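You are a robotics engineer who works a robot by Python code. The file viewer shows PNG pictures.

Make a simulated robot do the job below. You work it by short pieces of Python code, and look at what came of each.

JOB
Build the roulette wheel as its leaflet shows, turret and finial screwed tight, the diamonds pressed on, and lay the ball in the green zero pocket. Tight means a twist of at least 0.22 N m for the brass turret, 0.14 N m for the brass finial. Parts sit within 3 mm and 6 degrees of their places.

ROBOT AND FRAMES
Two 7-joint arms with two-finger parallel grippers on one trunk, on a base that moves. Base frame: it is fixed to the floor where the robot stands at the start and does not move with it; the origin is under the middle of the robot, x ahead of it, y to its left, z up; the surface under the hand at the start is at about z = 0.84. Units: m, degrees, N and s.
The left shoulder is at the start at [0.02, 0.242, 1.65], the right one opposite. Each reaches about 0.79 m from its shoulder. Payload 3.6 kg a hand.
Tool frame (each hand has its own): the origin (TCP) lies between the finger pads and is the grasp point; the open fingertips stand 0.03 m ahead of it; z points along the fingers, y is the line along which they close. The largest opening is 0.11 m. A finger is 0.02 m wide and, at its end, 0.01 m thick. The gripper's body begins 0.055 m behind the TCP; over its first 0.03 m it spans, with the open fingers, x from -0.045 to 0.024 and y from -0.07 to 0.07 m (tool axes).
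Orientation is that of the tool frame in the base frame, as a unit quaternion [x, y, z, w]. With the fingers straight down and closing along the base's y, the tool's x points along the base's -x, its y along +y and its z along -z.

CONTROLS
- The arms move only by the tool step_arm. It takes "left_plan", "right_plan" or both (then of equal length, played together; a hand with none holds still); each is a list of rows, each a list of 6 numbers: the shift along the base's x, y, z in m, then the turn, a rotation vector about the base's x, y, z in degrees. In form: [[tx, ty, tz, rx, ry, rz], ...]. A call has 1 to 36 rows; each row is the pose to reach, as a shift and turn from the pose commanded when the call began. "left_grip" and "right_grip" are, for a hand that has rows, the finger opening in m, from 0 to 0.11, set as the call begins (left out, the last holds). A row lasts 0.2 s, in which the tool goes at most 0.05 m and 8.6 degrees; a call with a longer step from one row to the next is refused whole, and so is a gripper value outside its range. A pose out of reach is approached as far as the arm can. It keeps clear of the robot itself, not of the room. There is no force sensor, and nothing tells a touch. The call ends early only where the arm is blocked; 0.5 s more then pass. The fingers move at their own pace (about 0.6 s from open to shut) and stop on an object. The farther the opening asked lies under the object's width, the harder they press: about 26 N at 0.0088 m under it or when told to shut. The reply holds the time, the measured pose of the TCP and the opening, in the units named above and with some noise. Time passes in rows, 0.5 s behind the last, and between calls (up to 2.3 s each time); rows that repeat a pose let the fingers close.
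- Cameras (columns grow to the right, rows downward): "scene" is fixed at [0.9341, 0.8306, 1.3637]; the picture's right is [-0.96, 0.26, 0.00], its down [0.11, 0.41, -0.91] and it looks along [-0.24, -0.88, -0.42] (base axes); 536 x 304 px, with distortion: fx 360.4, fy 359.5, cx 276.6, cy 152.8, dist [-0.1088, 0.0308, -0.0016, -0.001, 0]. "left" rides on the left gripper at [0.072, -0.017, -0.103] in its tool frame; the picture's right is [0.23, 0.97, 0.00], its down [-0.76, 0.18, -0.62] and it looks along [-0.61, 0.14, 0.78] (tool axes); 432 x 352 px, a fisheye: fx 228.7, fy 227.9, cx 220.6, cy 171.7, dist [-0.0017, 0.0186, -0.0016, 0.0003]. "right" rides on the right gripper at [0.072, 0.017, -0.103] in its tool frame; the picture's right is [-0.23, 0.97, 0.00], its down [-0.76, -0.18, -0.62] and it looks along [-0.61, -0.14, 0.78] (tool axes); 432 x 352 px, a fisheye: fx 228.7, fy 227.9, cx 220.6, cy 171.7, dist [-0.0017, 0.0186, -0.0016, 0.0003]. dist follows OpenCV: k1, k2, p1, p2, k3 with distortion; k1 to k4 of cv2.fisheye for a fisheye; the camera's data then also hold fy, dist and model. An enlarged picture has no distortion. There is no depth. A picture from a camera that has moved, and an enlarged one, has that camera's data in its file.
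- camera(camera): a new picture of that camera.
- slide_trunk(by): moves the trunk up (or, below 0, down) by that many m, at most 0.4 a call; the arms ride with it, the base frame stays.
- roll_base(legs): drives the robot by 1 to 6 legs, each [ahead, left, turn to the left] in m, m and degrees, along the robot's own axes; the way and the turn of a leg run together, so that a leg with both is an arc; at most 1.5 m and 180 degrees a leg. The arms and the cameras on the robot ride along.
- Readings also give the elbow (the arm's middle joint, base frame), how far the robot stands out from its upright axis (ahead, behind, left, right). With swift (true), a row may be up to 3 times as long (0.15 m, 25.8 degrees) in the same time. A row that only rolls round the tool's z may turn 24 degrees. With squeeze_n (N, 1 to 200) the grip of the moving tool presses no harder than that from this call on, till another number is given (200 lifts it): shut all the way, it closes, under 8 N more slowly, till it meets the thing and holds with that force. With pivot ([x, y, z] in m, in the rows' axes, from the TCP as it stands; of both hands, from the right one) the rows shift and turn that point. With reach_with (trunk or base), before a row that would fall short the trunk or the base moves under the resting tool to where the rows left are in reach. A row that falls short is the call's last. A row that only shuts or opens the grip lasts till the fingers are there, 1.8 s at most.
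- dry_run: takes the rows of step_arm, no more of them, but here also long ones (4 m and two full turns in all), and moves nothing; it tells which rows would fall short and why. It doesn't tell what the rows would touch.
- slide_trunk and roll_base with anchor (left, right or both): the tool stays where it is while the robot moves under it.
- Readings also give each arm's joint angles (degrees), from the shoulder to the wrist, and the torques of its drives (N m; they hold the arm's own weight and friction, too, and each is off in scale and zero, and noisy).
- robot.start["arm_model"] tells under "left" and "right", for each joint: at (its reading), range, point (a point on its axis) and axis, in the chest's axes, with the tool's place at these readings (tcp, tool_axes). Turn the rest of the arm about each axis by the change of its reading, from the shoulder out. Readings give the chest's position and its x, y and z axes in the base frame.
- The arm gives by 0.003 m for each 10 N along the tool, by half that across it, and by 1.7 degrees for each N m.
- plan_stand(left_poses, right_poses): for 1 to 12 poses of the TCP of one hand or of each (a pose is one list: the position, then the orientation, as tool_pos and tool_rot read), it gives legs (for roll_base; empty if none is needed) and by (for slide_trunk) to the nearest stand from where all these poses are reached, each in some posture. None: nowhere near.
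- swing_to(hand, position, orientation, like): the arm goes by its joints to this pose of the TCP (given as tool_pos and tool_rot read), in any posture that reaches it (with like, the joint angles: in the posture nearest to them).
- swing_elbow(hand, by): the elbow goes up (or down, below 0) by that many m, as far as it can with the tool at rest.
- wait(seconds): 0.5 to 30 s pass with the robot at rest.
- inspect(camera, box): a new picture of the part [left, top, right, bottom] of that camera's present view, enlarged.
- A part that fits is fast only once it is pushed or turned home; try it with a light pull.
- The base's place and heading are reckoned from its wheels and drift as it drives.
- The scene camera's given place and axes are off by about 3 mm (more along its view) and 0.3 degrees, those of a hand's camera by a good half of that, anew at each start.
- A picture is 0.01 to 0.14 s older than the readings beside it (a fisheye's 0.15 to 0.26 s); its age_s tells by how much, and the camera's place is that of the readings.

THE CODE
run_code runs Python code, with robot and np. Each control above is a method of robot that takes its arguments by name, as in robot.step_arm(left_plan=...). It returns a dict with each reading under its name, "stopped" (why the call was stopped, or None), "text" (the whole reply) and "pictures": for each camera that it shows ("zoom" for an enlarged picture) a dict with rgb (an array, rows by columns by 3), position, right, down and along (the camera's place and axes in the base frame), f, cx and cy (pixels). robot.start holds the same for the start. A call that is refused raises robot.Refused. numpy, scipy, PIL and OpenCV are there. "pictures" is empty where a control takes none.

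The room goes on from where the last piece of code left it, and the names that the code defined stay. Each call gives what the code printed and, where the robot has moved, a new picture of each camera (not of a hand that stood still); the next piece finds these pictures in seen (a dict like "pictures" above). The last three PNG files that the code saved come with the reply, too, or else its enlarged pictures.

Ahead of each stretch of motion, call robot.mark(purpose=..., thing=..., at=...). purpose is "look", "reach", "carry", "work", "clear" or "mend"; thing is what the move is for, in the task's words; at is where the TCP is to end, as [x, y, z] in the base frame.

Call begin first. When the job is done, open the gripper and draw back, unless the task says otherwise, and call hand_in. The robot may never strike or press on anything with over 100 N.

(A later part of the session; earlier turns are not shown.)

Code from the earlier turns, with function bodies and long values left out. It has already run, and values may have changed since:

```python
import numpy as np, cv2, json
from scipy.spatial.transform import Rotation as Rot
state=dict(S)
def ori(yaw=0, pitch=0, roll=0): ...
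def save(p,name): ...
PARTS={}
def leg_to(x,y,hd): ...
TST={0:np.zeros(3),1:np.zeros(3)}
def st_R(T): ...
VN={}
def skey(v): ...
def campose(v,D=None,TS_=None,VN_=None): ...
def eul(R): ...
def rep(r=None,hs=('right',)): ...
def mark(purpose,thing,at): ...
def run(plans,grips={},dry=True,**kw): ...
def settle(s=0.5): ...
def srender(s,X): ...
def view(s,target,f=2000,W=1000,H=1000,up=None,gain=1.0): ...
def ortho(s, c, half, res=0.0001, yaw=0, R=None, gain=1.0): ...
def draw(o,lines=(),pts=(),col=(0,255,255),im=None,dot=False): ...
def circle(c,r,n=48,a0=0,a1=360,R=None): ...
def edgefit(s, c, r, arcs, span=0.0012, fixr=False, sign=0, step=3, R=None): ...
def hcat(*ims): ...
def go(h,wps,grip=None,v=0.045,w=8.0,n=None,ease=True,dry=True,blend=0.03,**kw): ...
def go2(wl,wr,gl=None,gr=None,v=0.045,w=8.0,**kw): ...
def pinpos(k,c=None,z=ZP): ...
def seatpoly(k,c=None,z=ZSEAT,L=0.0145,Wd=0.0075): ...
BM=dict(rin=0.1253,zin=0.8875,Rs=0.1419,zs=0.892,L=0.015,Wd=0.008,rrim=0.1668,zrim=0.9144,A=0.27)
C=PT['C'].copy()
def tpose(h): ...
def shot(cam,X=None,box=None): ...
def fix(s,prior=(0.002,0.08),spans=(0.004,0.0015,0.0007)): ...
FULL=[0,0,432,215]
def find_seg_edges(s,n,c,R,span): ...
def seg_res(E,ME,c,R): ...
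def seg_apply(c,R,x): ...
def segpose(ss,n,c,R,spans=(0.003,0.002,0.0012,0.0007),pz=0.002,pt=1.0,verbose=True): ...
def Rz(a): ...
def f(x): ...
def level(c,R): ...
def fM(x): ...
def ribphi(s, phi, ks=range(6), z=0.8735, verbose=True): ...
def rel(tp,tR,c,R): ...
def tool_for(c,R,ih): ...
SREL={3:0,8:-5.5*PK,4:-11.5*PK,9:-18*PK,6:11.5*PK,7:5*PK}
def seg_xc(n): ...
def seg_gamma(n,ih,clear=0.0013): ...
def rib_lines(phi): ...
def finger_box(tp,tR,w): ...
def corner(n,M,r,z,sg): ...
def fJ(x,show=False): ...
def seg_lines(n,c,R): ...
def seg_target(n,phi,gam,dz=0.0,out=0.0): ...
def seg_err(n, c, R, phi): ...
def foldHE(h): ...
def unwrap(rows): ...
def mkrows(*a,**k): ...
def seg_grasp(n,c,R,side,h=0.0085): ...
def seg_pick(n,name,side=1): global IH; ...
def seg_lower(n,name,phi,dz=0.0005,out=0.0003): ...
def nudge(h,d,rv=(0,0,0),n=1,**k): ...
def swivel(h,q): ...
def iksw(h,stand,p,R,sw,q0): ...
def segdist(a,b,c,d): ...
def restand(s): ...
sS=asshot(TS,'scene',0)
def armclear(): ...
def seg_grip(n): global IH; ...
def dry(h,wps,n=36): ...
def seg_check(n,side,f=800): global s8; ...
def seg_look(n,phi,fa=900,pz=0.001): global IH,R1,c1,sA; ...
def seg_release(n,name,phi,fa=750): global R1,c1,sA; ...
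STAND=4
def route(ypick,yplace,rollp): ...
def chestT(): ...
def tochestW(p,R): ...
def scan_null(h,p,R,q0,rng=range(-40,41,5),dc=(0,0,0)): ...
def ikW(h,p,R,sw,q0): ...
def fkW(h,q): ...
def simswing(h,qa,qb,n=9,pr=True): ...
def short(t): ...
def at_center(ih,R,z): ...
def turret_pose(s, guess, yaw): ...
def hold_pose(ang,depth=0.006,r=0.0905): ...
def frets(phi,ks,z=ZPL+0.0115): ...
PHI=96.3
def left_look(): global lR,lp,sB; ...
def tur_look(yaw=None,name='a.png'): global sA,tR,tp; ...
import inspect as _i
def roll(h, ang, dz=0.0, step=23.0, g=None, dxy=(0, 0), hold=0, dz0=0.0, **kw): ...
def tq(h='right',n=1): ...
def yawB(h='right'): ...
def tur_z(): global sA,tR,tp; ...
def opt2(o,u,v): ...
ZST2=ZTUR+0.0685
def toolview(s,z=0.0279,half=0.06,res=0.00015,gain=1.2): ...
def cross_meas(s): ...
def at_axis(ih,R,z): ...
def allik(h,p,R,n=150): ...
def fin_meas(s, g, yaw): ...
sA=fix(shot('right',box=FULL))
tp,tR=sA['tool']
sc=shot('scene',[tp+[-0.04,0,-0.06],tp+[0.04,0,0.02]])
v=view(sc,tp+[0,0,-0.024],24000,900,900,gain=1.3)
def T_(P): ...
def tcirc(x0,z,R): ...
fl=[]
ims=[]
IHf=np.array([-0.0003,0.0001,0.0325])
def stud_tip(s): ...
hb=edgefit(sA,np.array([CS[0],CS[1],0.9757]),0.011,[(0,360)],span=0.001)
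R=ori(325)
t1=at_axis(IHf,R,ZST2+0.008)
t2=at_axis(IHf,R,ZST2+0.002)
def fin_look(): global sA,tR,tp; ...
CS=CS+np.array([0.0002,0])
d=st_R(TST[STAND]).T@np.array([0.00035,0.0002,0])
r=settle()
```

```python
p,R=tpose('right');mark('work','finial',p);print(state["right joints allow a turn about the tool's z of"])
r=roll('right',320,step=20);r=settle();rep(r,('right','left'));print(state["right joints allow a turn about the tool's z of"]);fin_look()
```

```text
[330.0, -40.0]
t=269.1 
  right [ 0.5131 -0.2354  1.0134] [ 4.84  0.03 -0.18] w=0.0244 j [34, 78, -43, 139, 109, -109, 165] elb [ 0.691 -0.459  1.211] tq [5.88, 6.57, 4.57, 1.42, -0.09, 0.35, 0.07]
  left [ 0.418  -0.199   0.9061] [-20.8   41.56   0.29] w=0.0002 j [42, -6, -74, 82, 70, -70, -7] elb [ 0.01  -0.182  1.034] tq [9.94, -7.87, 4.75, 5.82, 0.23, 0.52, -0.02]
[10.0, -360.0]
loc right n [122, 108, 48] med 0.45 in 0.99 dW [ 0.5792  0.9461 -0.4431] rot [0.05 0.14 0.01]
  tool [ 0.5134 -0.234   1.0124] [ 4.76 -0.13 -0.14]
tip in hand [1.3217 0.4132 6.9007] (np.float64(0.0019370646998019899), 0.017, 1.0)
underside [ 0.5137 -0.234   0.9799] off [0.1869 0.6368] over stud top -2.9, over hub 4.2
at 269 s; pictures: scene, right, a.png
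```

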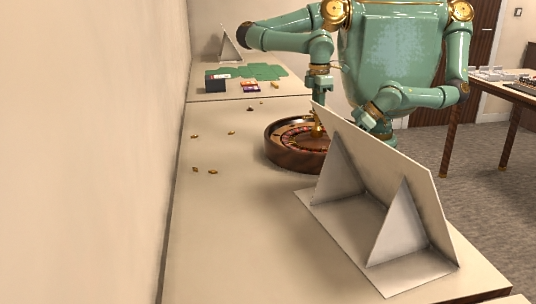

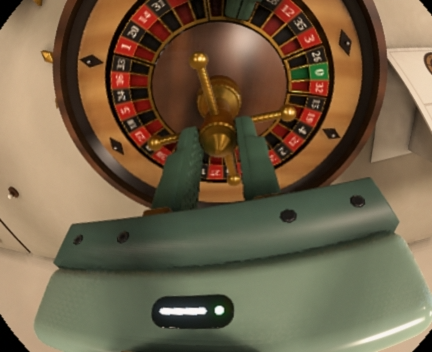

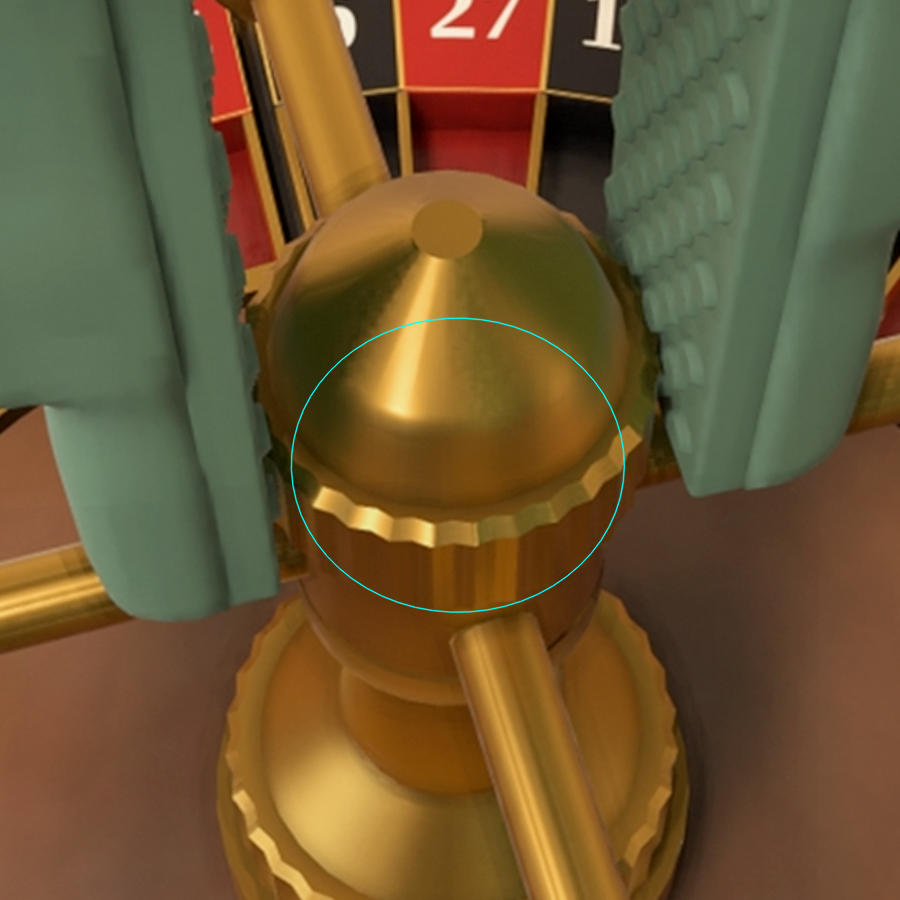

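```python
r=roll('right',-320,g=0.035,hold=2,dz0=0.0012);r=settle();rep(r);print(state["right joints allow a turn about the tool's z of"])
def fin_free():
    global sA,tp,tR
    sA=fix(shot('right',box=FULL));tp,tR=sA['tool']
    b=edgefit(sA,tp+tR.apply([0.001,0.0004,0.0069]),0.002,[(0,360)],span=0.0012);x=tR.inv().apply(b[0]-tp)*1000
    o,M=campose(sA);dv=b[0]-o;dv/=-dv[2];ah=tR.apply([-1,0,0])[:2]
    k=((CS-o[:2])@ah)/(dv[:2]@ah);X=o+dv*k
    print('tip in hand',x,b[1:],'tip z on the axis %.4f'%X[2],'side off',(X[:2]-CS)*1000,'tool off',(tp[:2]-CS)*1000,'tip below TCP %.1f'%((tp[2]-X[2])*1000))
    v=view(sA,tp+tR.apply([0,0,0.035]),2400,900,900,gain=1.2);save(v['rgb'],'a.png')
fin_free()
```

```text
t=273.8 
  right [ 0.5132 -0.2337  1.0117] [-35.31  -0.55   0.02] w=0.0346 j [10, 63, -12, 139, 118, -135, -146] elb [ 0.665 -0.473  1.129] tq [6.93, 8.37, 4.91, 2.21, -0.11, -0.02, 0.09]
[330.0, -40.0]
loc right n [123, 97, 49] med 0.46 in 1.00 dW [ 0.6093  0.0374 -0.6017] rot [ 0.11 -0.01  0.18]
  tool [ 0.5136 -0.2343  1.0116] [-35.14  -0.47   0.16]
tip in hand [0.7217 0.0356 6.8967] (np.float64(0.0019472841183506059), 0.016, 0.98) tip z on the axis 1.0034 side off [0.1169 0.1661] tool off [0.1643 0.3177] tip below TCP 8.2
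at 274 s; pictures: scene, right, a.png
```

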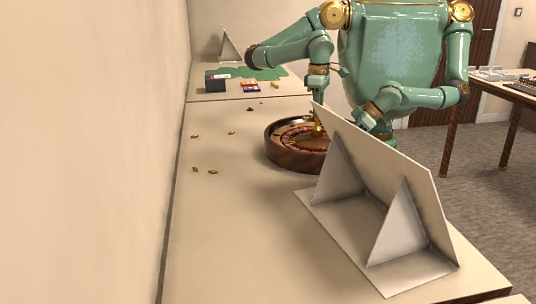

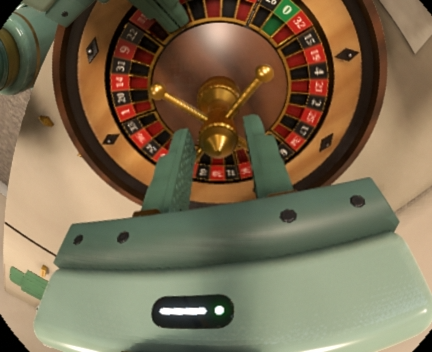

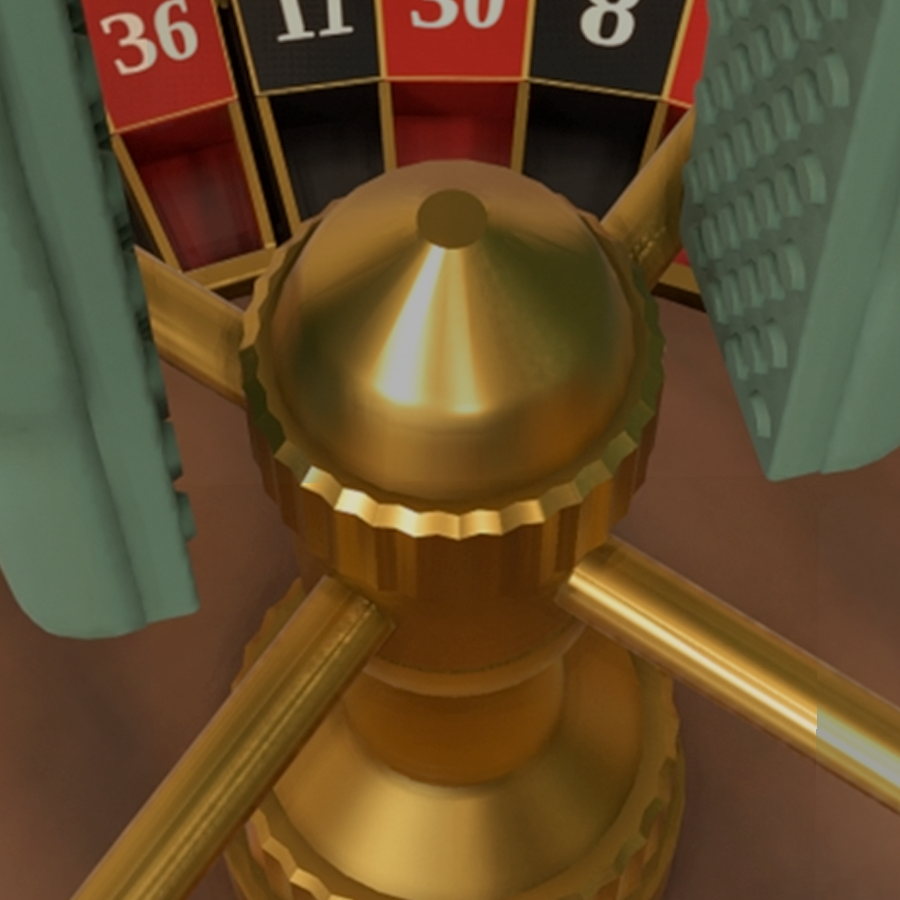

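```python
p,R=tpose('right');mark('work','finial',p+[0,0,-0.0018])
r=roll('right',315,dz=-0.00088,g=0.0,hold=2,step=21);print(state['right_joint torques'],state['right_gripper_width'],np.round(state['right_joint angles']))
r=roll('right',-315,g=0.035,hold=2)
r=roll('right',315,dz=-0.00088,g=0.0,hold=2,step=21);print(state['right_joint torques'],state['right_gripper_width'],np.round(state['right_joint angles']))
if abs(tq()-0.08)<0.08:
    r=roll('right',-315,g=0.035,hold=2)
r=settle();rep(r,('right','left'));fin_free()
```

```text
[7.53, 8.3, 6.57, 1.94, -0.15, -0.2, 0.03] 0.0249 [  34.   78.  -42.  139.  108. -108.  159.]
[5.46, 7.7, 4.82, 1.85, 0.23, -0.02, 0.06] 0.0247 [  34.   78.  -43.  139.  109. -109.  159.]
t=291.8 
  right [ 0.5134 -0.2345  1.0113] [-35.04  -0.13   0.06] w=0.0346 j [11, 64, -13, 139, 117, -133, -147] elb [ 0.666 -0.473  1.136] tq [6.59, 8.24, 5.09, 2.19, -0.11, -0.07, 0.08]
  left [ 0.4179 -0.1987  0.9063] [-20.79  41.55   0.27] w=0.0002 j [42, -6, -74, 83, 71, -70, -7] elb [ 0.01  -0.182  1.032] tq [9.85, -7.28, 4.26, 5.42, 0.18, 0.5, 0.01]
loc right n [122, 97, 49] med 0.47 in 1.00 dW [ 0.4205 -0.4323 -0.6156] rot [ 0.14 -0.01  0.09]
  tool [ 0.5131 -0.235   1.0113] [-35.12  -0.15   0.08]
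tip in hand [1.7167 1.0909 6.9028] (np.float64(0.0019146290645352863), 0.017, 0.98) tip z on the axis 1.0016 side off [0.1023 0.1454] tool off [-0.3194 -0.3905] tip below TCP 9.7
at 292 s; pictures: scene, a.png
```

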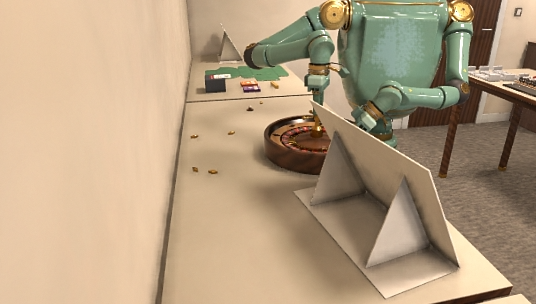

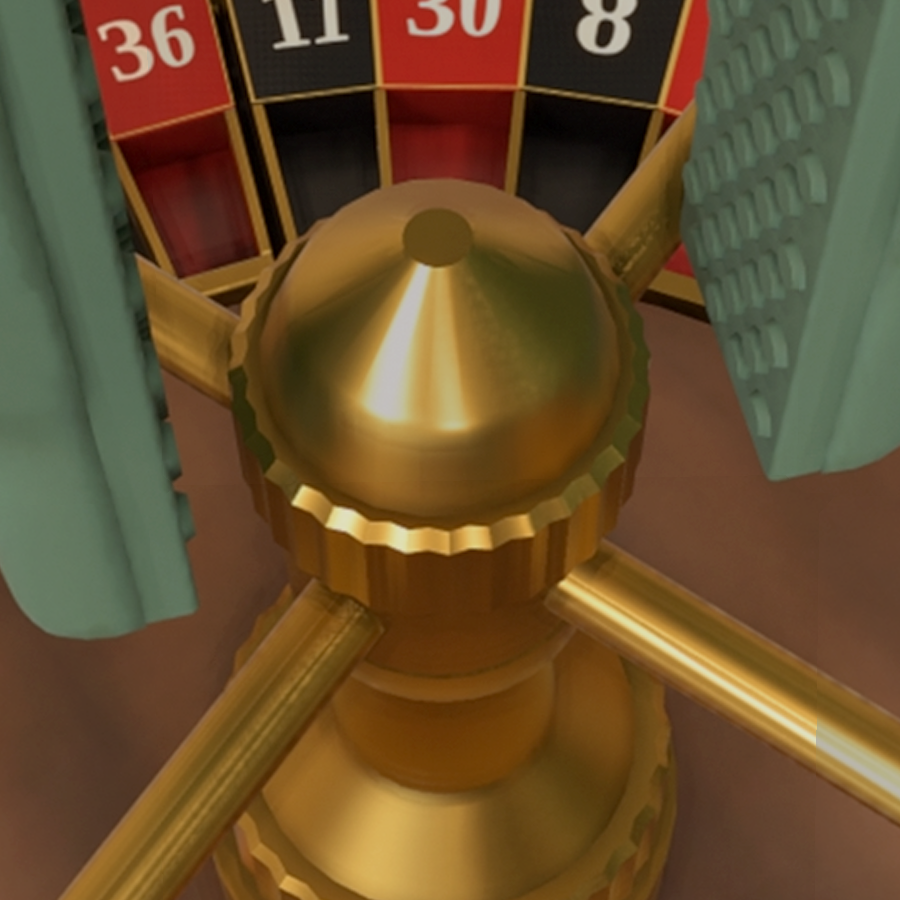

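```python
def roll(h,ang,dz=0.0,step=23.0,g=None,hold=0,d0=(0,0,0),**kw):
    ax=Rot.from_quat(state[h+'_tool_rot']).apply([0,0,1.0])
    if abs(ax[2])>0.9995: ax=np.array([0,0,-1.0])
    n=max(1,int(np.ceil(abs(ang)/step+ (0.8 if abs(ang)>60 else 0))))
    if n>3:
        v=np.ones(n);v[0]=v[-1]=0.6;u=np.cumsum(v)/v.sum()
    else: u=np.arange(1,n+1)/n
    d=np.array([0,0,dz]);d0=st_R(TST[STAND]).T@np.array(d0,float)
    rows=[[*map(float,d0),0,0,0] for i in range(hold)]+[[float(x) for x in (*(d0+d*k),*(ax*ang*k))] for k in u]
    return run({h:rows},{h:g},True,**kw)
p,R=tpose('right');mark('work','finial',p+[0,0,-0.0018])
r=roll('right',315,dz=-0.00088,g=0.0,hold=3,step=21,d0=(0.0003,0.0004,-0.0004),squeeze_n=16);print(state['right_joint torques'],state['right_gripper_width'],np.round(state['right_joint angles']))
if abs(tq()-0.07)<0.08:
    r=roll('right',-315,g=0.035,hold=2)
r=settle();rep(r,('right','left'));fin_free()
sc=shot('scene',[[*C[:2],0.95],[*C[:2],1.0]]);VN[skey(sc)]=VN[skey(sS)]
sL=shot('left',box=FULL)
save(hcat(view(sc,[*C[:2],0.975],16000,700,700,gain=1.3)['rgb'],view(sL,[*C[:2],0.975],1500,700,700,up=np.array([0,0,1.]),gain=1.3)['rgb']),'b.png')
```

```text
[7.78, 6.33, 6.2, 2.09, -0.13, 0.27, 0.05] 0.0256 [  35.   78.  -44.  139.  108. -109.  160.]
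t=301.1 
  right [ 0.5149 -0.2344  1.0096] [-35.3   -0.33  -0.03] w=0.0354 j [11, 64, -14, 139, 117, -132, -148] elb [ 0.667 -0.471  1.137] tq [6.77, 8.53, 5.03, 2.21, -0.11, -0.05, 0.12]
  left [ 0.4179 -0.1987  0.9062] [-20.79  41.54   0.27] w=0.0002 j [42, -6, -74, 83, 71, -70, -7] elb [ 0.014 -0.184  1.034] tq [9.9, -7.47, 4.58, 5.44, 0.24, 0.58, 0.03]
loc right n [122, 96, 50] med 0.47 in 1.00 dW [-0.7673 -0.5111  0.3601] rot [0.13 0.02 0.13]
  tool [ 0.5137 -0.2345  1.0105] [-35.26  -0.35  -0.05]
tip in hand [1.8915 0.4453 6.9054] (np.float64(0.0019132550423359017), 0.017, 0.99) tip z on the axis 1.0007 side off [0.1316 0.1861] tool off [0.2129 0.1627] tip below TCP 9.8
at 301 s; pictures: scene, a.png, b.png
```

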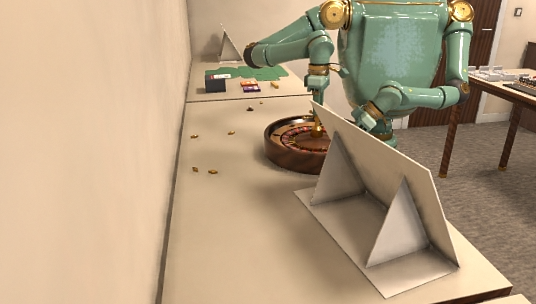

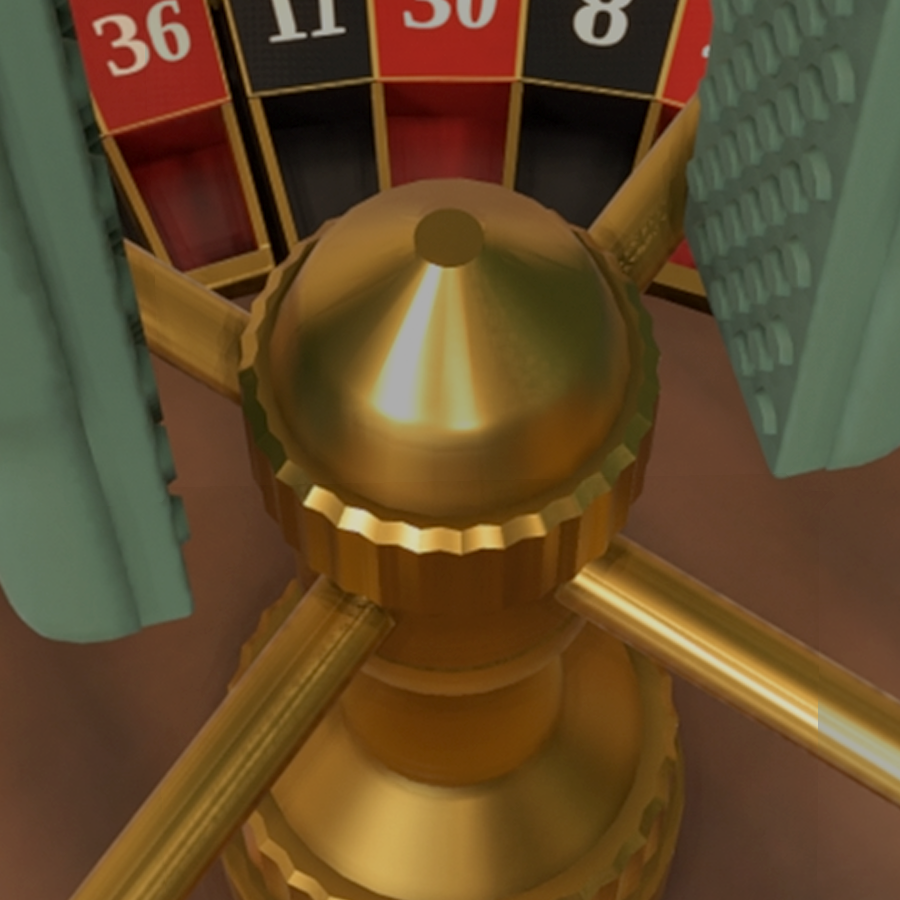

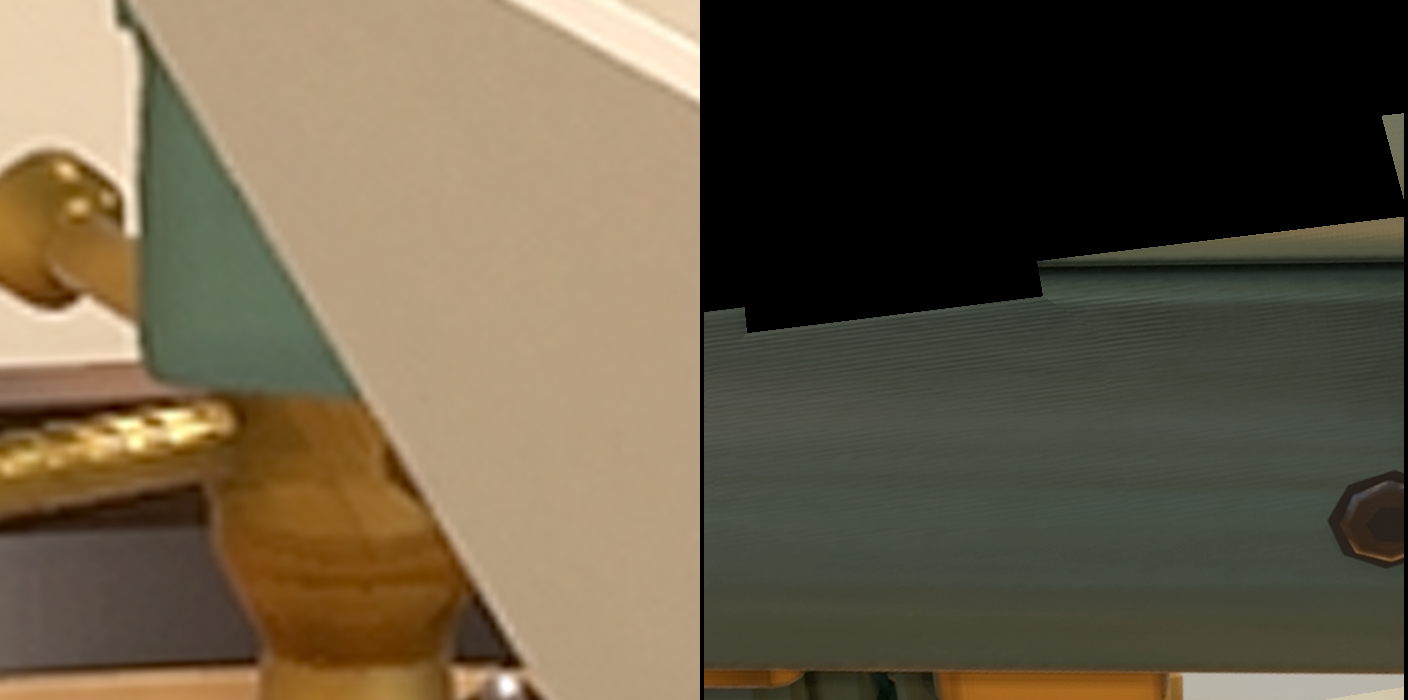

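```python
y0=yawB();tot=0
r=roll('right',140,dz=-0.0004,g=0.0,hold=3,step=21,d0=(0,0,-0.0005),squeeze_n=16);tot+=140;print(tot,state['right_joint torques'],state['right_gripper_width'],round((y0-yawB())%360,2),state['left_joint torques'])
while tot<300 and tq()-0.07<0.09:
    r=roll('right',35,dz=-0.0001,step=21);tot+=35;print(tot,state['right_joint torques'],state['right_gripper_width'],round((y0-yawB())%360,2),state['left_joint torques'])
rep(r,('right','left'))
```

```text
140 [5.76, 8.02, 4.78, 1.97, 0.16, -0.04, 0.13] 0.0248 140.07 [9.78, -7.45, 4.5, 5.78, 0.13, 0.52, 0.04]
175 [7.15, 7.4, 5.38, 0.96, -0.38, -0.02, 0.29] 0.0248 174.48 [9.24, -7.5, 4.04, 6.22, 0.55, 0.41, 0.11]
t=305.1 
  right [ 0.5127 -0.2341  1.0101] [150.16  -0.25  -0.06] w=0.0248 j [25, 74, -33, 138, 110, -115, 21] elb [ 0.689 -0.462  1.192] tq [7.15, 7.4, 5.38, 0.96, -0.38, -0.02, 0.29]
  left [ 0.4172 -0.1974  0.9067] [-20.82  41.65   0.43] w=0.0002 j [42, -6, -74, 82, 70, -70, -7] elb [ 0.008 -0.182  1.035] tq [9.24, -7.5, 4.04, 6.22, 0.55, 0.41, 0.11]
at 305 s; pictures: scene, right
```

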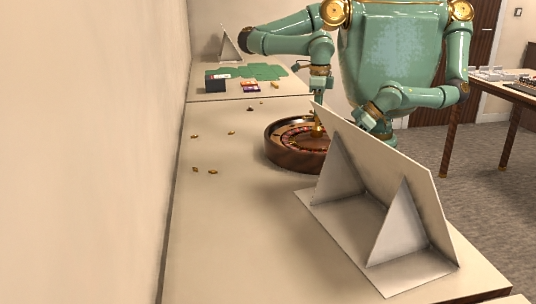

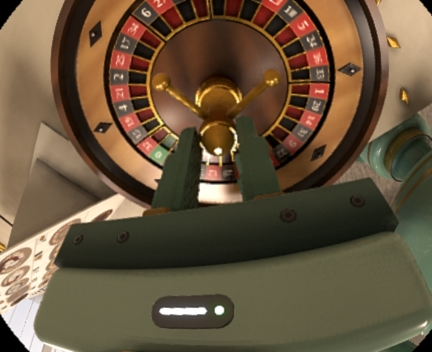

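```python
r=roll('right',7,step=4);print(state['right_joint torques'],state['right_gripper_width'],round((y0-yawB())%360,2),state['left_joint torques'])
r=settle();rep(r,('right','left'))
sA=fix(shot('right',box=FULL));tp,tR=sA['tool']
o=ortho(sA,[CS[0],CS[1],0.9697],0.065,0.00015,yaw=PHI+45,gain=1.2);save(o['rgb'],'a.png')
print(SREL)
```

```text
[7.51, 8.27, 5.24, 0.93, -0.33, 0.05, 0.26] 0.0254 181.81 [9.0, -8.09, 3.61, 5.84, 0.59, 0.49, 0.07]
t=306.3 
  right [ 0.512  -0.2347  1.0103] [143.15  -0.29   0.12] w=0.0253 j [26, 75, -34, 138, 110, -114, 28] elb [ 0.687 -0.464  1.192] tq [6.79, 7.9, 5.64, 1.18, -0.51, -0.09, 0.21]
  left [ 0.4172 -0.1976  0.9067] [-20.83  41.62   0.47] w=0.0002 j [42, -6, -74, 82, 70, -70, -7] elb [ 0.008 -0.182  1.035] tq [8.7, -8.0, 3.89, 6.21, 0.61, 0.51, 0.06]
loc right n [116, 100, 48] med 0.42 in 1.00 dW [ 0.2573  0.7319 -0.4624] rot [-0.08  0.05  0.04]
  tool [ 0.5131 -0.2338  1.0093] [143.06  -0.39   0.3 ]
{3: 0, 8: -53.513513513513516, 4: -111.89189189189189, 9: -175.13513513513513, 6: 111.89189189189189, 7: 48.648648648648646}
at 306 s; pictures: scene, right, a.png
```

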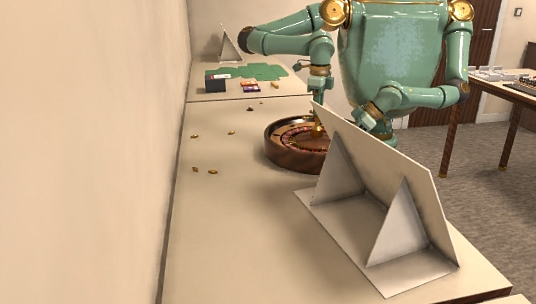

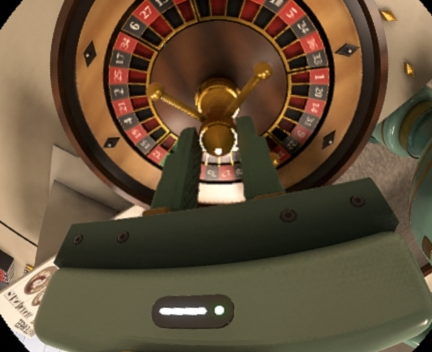

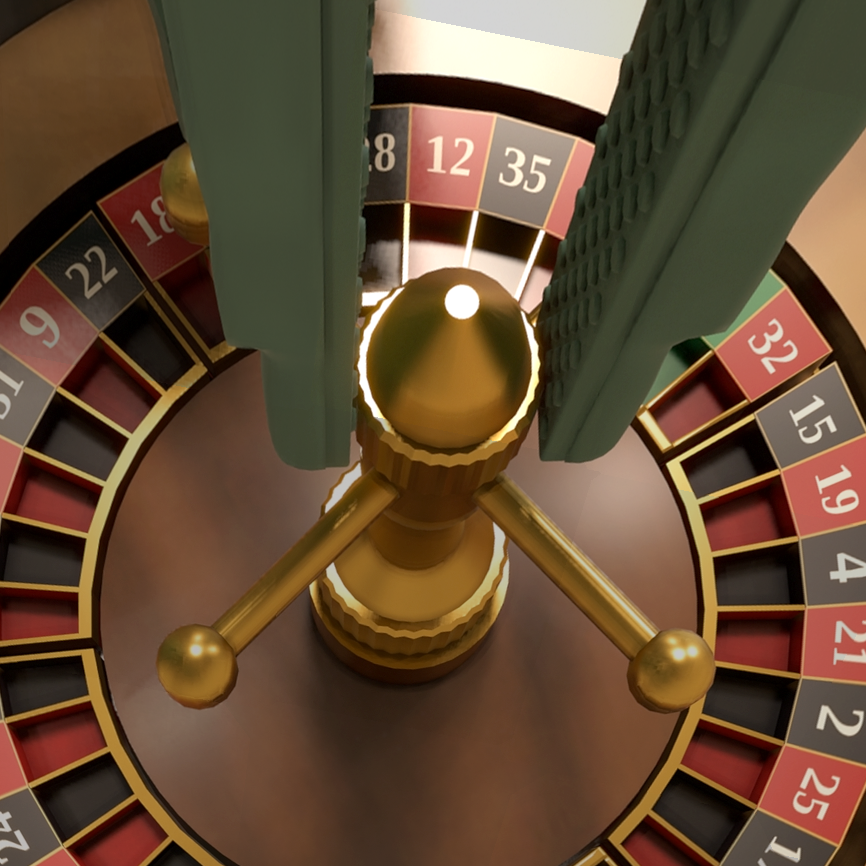

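```python
sB0=sA
r=roll('right',7,step=3.5,g=0.0,hold=2,squeeze_n=24);print(state['right_joint torques'],state['right_gripper_width'],round((y0-yawB())%360,2),state['left_joint torques'])
r=settle();rep(r,('right','left'))
sA=fix(shot('right',box=FULL));tp,tR=sA['tool']
o0=ortho(sB0,[CS[0],CS[1],0.9855],0.02,0.00005,yaw=140,gain=1.3);o1=ortho(sA,[CS[0],CS[1],0.9855],0.02,0.00005,yaw=140,gain=1.3)
save(hcat(o0['rgb'],o1['rgb']),'a.png')
```

```text
[7.23, 8.3, 5.51, 0.68, -0.36, 0.06, 0.38] 0.0252 188.15 [9.32, -8.03, 3.76, 5.93, 0.56, 0.5, 0.02]
t=307.8 
  right [ 0.5141 -0.2344  1.0086] [136.42  -0.22   0.36] w=0.0252 j [26, 75, -34, 138, 109, -114, 34] elb [ 0.687 -0.463  1.195] tq [6.94, 7.85, 5.64, 1.12, -0.46, -0.03, 0.36]
  left [ 0.417  -0.1976  0.9067] [-20.83  41.61   0.47] w=0.0002 j [42, -6, -74, 82, 70, -70, -7] elb [ 0.008 -0.182  1.035] tq [9.04, -7.59, 4.19, 5.81, 0.53, 0.49, 0.04]
loc right n [114, 106, 55] med 0.38 in 1.00 dW [-0.6417  1.4679  0.3086] rot [-0.12 -0.05  0.15]
  tool [ 0.5133 -0.2338  1.0092] [136.53  -0.31   0.32]
at 308 s; pictures: scene, right, a.png
```

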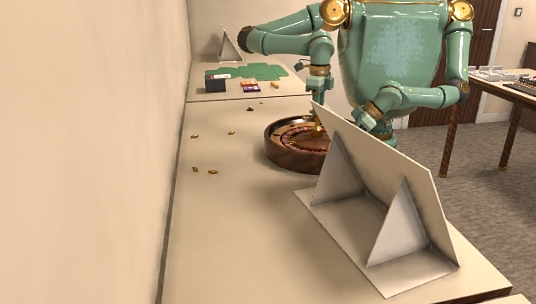

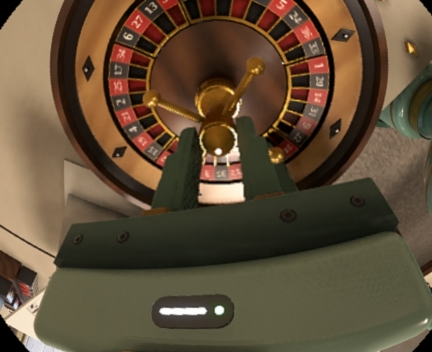

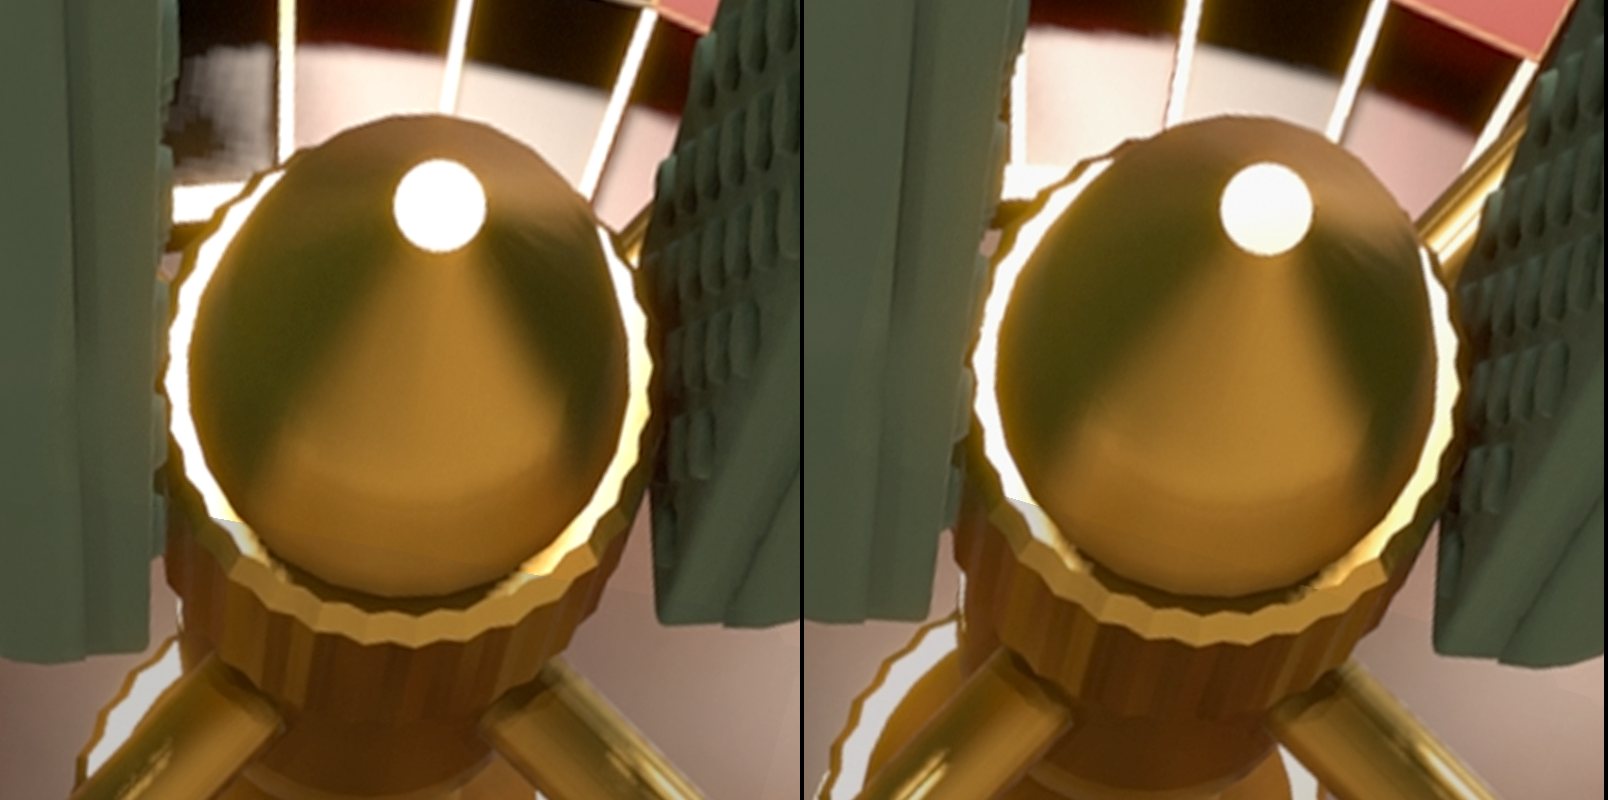

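```python
print(BM);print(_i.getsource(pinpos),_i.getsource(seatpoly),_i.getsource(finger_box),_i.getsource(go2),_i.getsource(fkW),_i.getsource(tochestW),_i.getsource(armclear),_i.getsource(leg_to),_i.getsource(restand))
q=np.array(state['right_joint angles']);p,R,P=fkW('right',q);print(p,np.round(P,3))
print(state['chest position'],state['chest axes'],state['stands out'],state['trunk travel left (down, up)'],state['robot x, y, heading'])
print(PARTS if 'PARTS' in globals() else '')
```

```text
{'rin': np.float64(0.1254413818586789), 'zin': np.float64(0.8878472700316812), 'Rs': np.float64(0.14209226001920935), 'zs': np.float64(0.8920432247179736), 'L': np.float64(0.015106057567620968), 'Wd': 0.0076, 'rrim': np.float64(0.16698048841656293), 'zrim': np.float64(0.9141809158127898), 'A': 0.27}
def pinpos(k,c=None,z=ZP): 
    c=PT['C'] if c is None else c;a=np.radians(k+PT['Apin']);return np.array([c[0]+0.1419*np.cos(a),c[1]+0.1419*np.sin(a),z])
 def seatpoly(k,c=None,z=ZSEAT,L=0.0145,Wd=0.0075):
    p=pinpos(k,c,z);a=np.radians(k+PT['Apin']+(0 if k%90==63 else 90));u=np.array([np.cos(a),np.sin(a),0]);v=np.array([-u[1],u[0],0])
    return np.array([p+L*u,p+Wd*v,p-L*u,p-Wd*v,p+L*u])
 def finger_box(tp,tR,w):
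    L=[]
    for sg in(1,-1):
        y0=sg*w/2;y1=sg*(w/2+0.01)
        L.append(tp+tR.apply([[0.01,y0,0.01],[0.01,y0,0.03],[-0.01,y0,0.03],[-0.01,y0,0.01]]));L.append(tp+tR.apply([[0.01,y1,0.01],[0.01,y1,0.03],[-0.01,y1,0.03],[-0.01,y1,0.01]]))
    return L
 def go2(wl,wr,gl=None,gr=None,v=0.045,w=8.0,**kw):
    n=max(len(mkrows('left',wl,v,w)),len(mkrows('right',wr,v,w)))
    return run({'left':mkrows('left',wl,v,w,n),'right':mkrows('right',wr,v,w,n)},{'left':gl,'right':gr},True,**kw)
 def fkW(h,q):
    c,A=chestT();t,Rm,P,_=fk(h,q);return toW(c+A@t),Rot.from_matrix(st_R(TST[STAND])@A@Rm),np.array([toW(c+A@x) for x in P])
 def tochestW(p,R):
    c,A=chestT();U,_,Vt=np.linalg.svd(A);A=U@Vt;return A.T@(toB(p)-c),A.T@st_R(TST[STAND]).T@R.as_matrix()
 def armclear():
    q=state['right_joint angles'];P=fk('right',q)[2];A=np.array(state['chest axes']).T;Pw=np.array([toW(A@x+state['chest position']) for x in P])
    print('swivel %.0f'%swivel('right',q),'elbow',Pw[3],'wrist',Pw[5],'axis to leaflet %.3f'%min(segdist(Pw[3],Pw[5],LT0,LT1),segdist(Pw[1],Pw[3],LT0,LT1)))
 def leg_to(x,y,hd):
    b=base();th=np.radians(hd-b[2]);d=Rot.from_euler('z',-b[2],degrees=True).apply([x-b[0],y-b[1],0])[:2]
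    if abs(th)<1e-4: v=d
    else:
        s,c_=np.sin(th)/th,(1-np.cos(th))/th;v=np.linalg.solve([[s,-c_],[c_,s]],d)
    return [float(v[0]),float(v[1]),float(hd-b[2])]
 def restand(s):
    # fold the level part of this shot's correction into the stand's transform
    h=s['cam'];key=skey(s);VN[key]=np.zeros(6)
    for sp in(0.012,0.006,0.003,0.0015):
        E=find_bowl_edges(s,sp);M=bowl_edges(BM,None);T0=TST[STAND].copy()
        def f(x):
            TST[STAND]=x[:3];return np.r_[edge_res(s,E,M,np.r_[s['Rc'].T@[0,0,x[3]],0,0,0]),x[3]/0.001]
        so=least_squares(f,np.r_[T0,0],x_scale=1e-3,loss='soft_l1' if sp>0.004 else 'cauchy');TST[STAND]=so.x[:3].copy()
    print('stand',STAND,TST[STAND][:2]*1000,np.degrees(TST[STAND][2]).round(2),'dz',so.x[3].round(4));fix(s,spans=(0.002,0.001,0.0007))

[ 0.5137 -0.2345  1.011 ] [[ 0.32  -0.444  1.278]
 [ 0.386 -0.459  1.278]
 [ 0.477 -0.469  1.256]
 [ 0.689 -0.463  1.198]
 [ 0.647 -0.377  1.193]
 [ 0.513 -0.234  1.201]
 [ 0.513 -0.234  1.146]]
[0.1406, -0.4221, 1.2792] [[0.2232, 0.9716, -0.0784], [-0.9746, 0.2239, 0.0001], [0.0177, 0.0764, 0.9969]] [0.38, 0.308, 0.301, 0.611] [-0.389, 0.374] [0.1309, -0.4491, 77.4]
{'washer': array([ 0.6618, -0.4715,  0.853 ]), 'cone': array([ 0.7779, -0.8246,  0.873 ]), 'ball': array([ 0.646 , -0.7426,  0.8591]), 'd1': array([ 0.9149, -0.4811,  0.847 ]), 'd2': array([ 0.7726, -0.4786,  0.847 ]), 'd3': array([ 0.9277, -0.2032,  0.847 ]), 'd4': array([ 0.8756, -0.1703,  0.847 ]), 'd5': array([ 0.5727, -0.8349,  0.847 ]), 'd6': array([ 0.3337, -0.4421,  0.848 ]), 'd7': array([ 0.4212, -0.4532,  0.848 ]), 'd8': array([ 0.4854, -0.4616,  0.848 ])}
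at 308 s; pictures: none, as the robot has not moved
```

```python
ims=[]
for k in (5,6,7):
    ims.append(view(sA,pinpos(k),3500,600,600,gain=1.3)['rgb'])
save(hcat(*ims),'a.png')
sc=shot('scene',[[0.33,-0.42,0.86],[0.70,-0.42,0.92],[0.70,-0.2,0.86],[0.5,-0.2,0.95]]);VN[skey(sc)]=VN[skey(sS)]
save(view(sc,[0.6,-0.31,0.9],8000,1400,800,gain=1.3)['rgb'],'b.png')
```

```text
at 308 s; pictures: a.png, b.png
```

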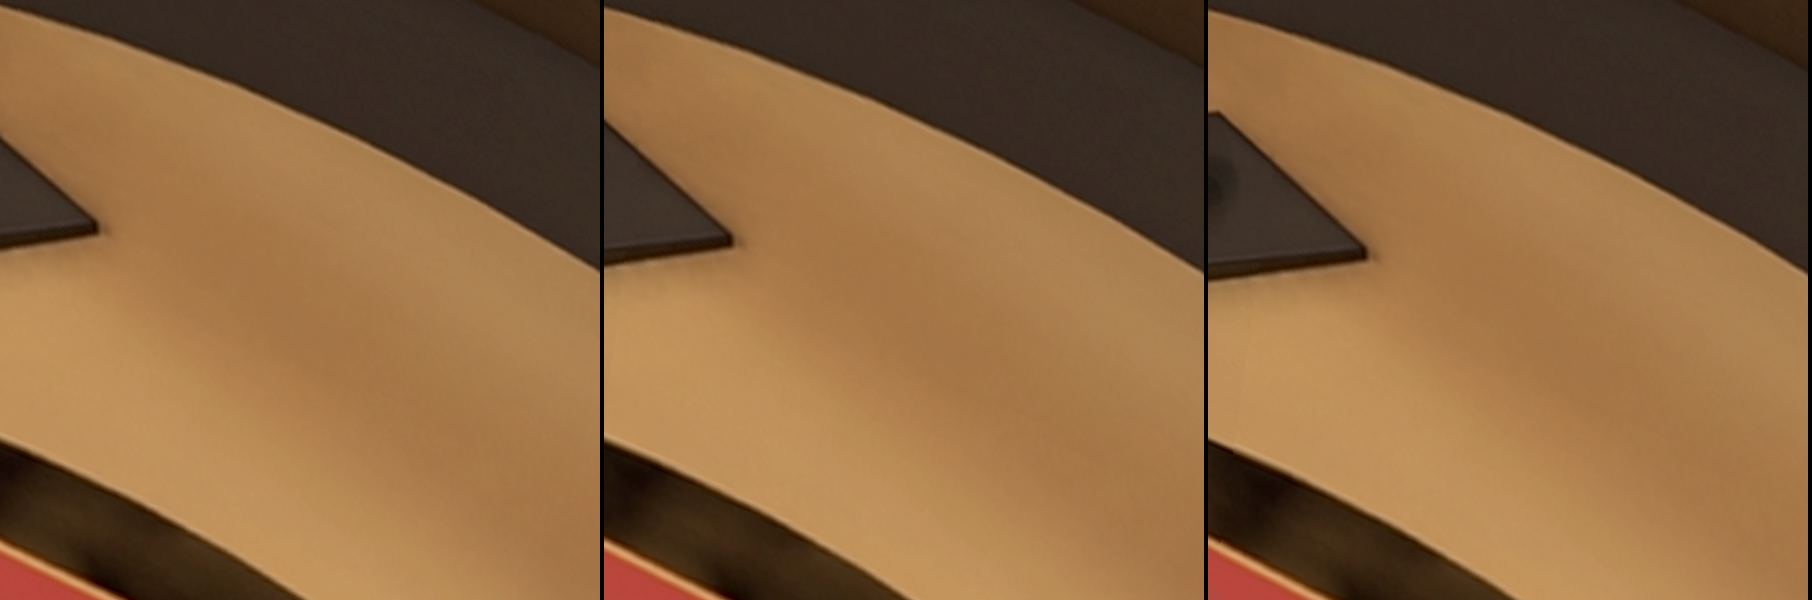

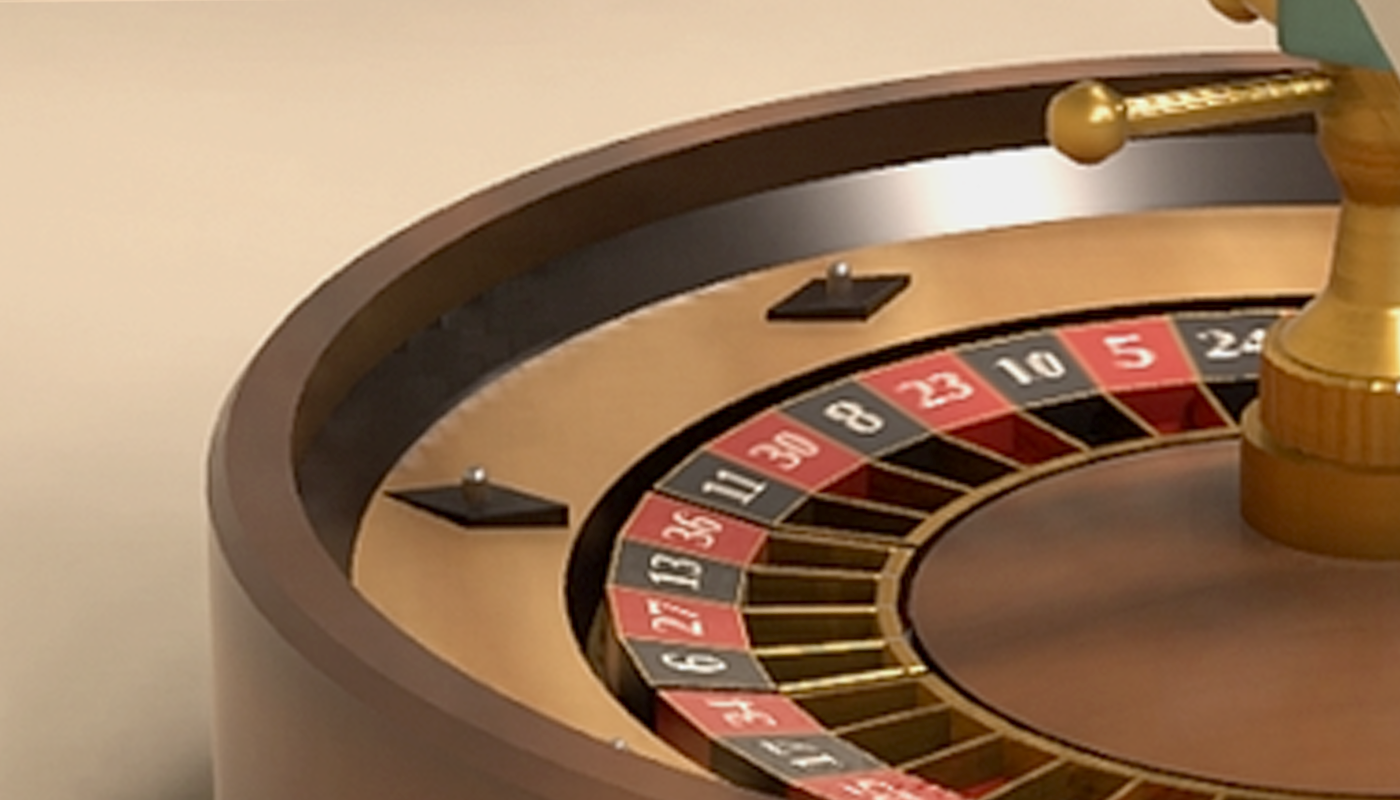

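```python
def rays(s,angs,z=0.892,r0=0.15,r1=0.19):
    rs=np.arange(r0,r1,0.00005);ims=[]
    for a in angs:
        aa=np.radians(a+np.linspace(-2,2,60));P=np.stack([C[0]+rs[None]*np.cos(aa)[:,None],C[1]+rs[None]*np.sin(aa)[:,None],z+0*rs[None]*aa[:,None]],-1)
        im=srender(s,P);im=(255*(im/255.)**(1/1.8)).astype(np.uint8);ims.append(im);ims.append(np.zeros((4,len(rs),3),np.uint8))
    return np.vstack(ims)
print(campose(sA)[0],campose(sc)[0])
A1=rays(sA,[0,20,250,270,300,330],r0=0.15,r1=0.21);A2=rays(sc,[250,260,300,310],r0=0.15,r1=0.21)
im=np.vstack([A1,A2]).copy()
for i in range(0,1200,100): im[:,i]=np.where((np.arange(im.shape[0])%64<8)[:,None],[0,255,255],im[:,i])
save(im,'a.png')
```

```text
[ 0.5535 -0.2958  1.1129] [0.9362 0.8294 1.3651]
at 308 s; pictures: a.png
```

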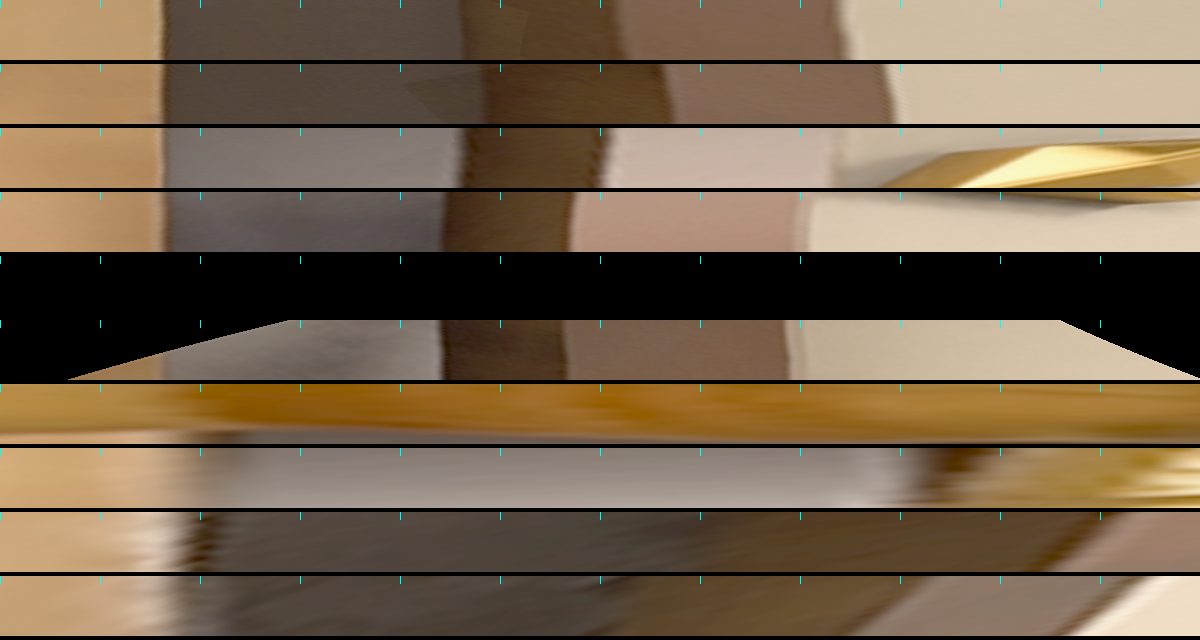

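```python
shots={k:v for k,v in globals().items() if isinstance(v,dict) and 'tl' in v and v.get('cam')!='scene'}
rows=[]
for d in ['d1','d2','d3','d4','d5','d6','d7','d8']:
    P=PARTS[d];c=[]
    for k,s in shots.items():
        o,M=campose(s);dist=np.linalg.norm(o-P);el=(o[2]-P[2])/dist
        im=ortho(s,P,0.02,0.002)['rgb'].astype(float);sat=((im[...,0]-im[...,2])/(im[...,0]+im[...,2]+1)>0.45)&(im[...,0]>50)
        if 20<sat.sum()<150 and (im.sum(-1)>0).mean()>0.95: c.append((dist/el,k))
    c.sort();print(d,[(round(a,2),k) for a,k in c[:5]])
    ims=[ortho(shots[k],P,0.025,0.00025,gain=1.2)['rgb'] for a,k in c[:2]]
    while len(ims)<2: ims.append(np.zeros((200,200,3),np.uint8))
    ims.append(ortho(sS,P,0.025,0.00025,gain=1.2)['rgb'])
    rows.append(np.vstack(ims))
save(hcat(*rows),'a.png')
```

```text
d1 [(np.float64(0.25), 's16'), (np.float64(0.43), 's10'), (np.float64(0.88), 'sHub'), (np.float64(0.88), 'sR3'), (np.float64(2.09), 's4')]
d2 [(np.float64(0.65), 'sHub'), (np.float64(0.65), 'sR3'), (np.float64(0.84), 's11'), (np.float64(0.99), 's3'), (np.float64(1.01), 's6')]
d3 [(np.float64(0.5), 's19'), (np.float64(2.01), 'sL1'), (np.float64(4.58), 'sL')]
d4 [(np.float64(0.48), 's19'), (np.float64(1.78), 'sL1'), (np.float64(3.65), 's20'), (np.float64(3.86), 'sL'), (np.float64(3.92), 'sB')]
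d5 [(np.float64(0.28), 's22'), (np.float64(0.61), 's5'), (np.float64(0.7), 'sHub'), (np.float64(0.7), 'sR3'), (np.float64(1.27), 'sR0')]
d6 [(np.float64(0.38), 's5'), (np.float64(0.5), 'sR0'), (np.float64(0.51), 's0_'), (np.float64(0.53), 'sA'), (np.float64(0.54), 'sB0')]
d7 [(np.float64(0.36), 's5'), (np.float64(0.42), 'sA'), (np.float64(0.44), 'sB0'), (np.float64(0.54), 'sR0')]
d8 [(np.float64(0.39), 'sA'), (np.float64(0.39), 's5'), (np.float64(0.4), 'sB0'), (np.float64(0.43), 's3'), (np.float64(0.45), 's6')]
at 308 s; pictures: a.png
```

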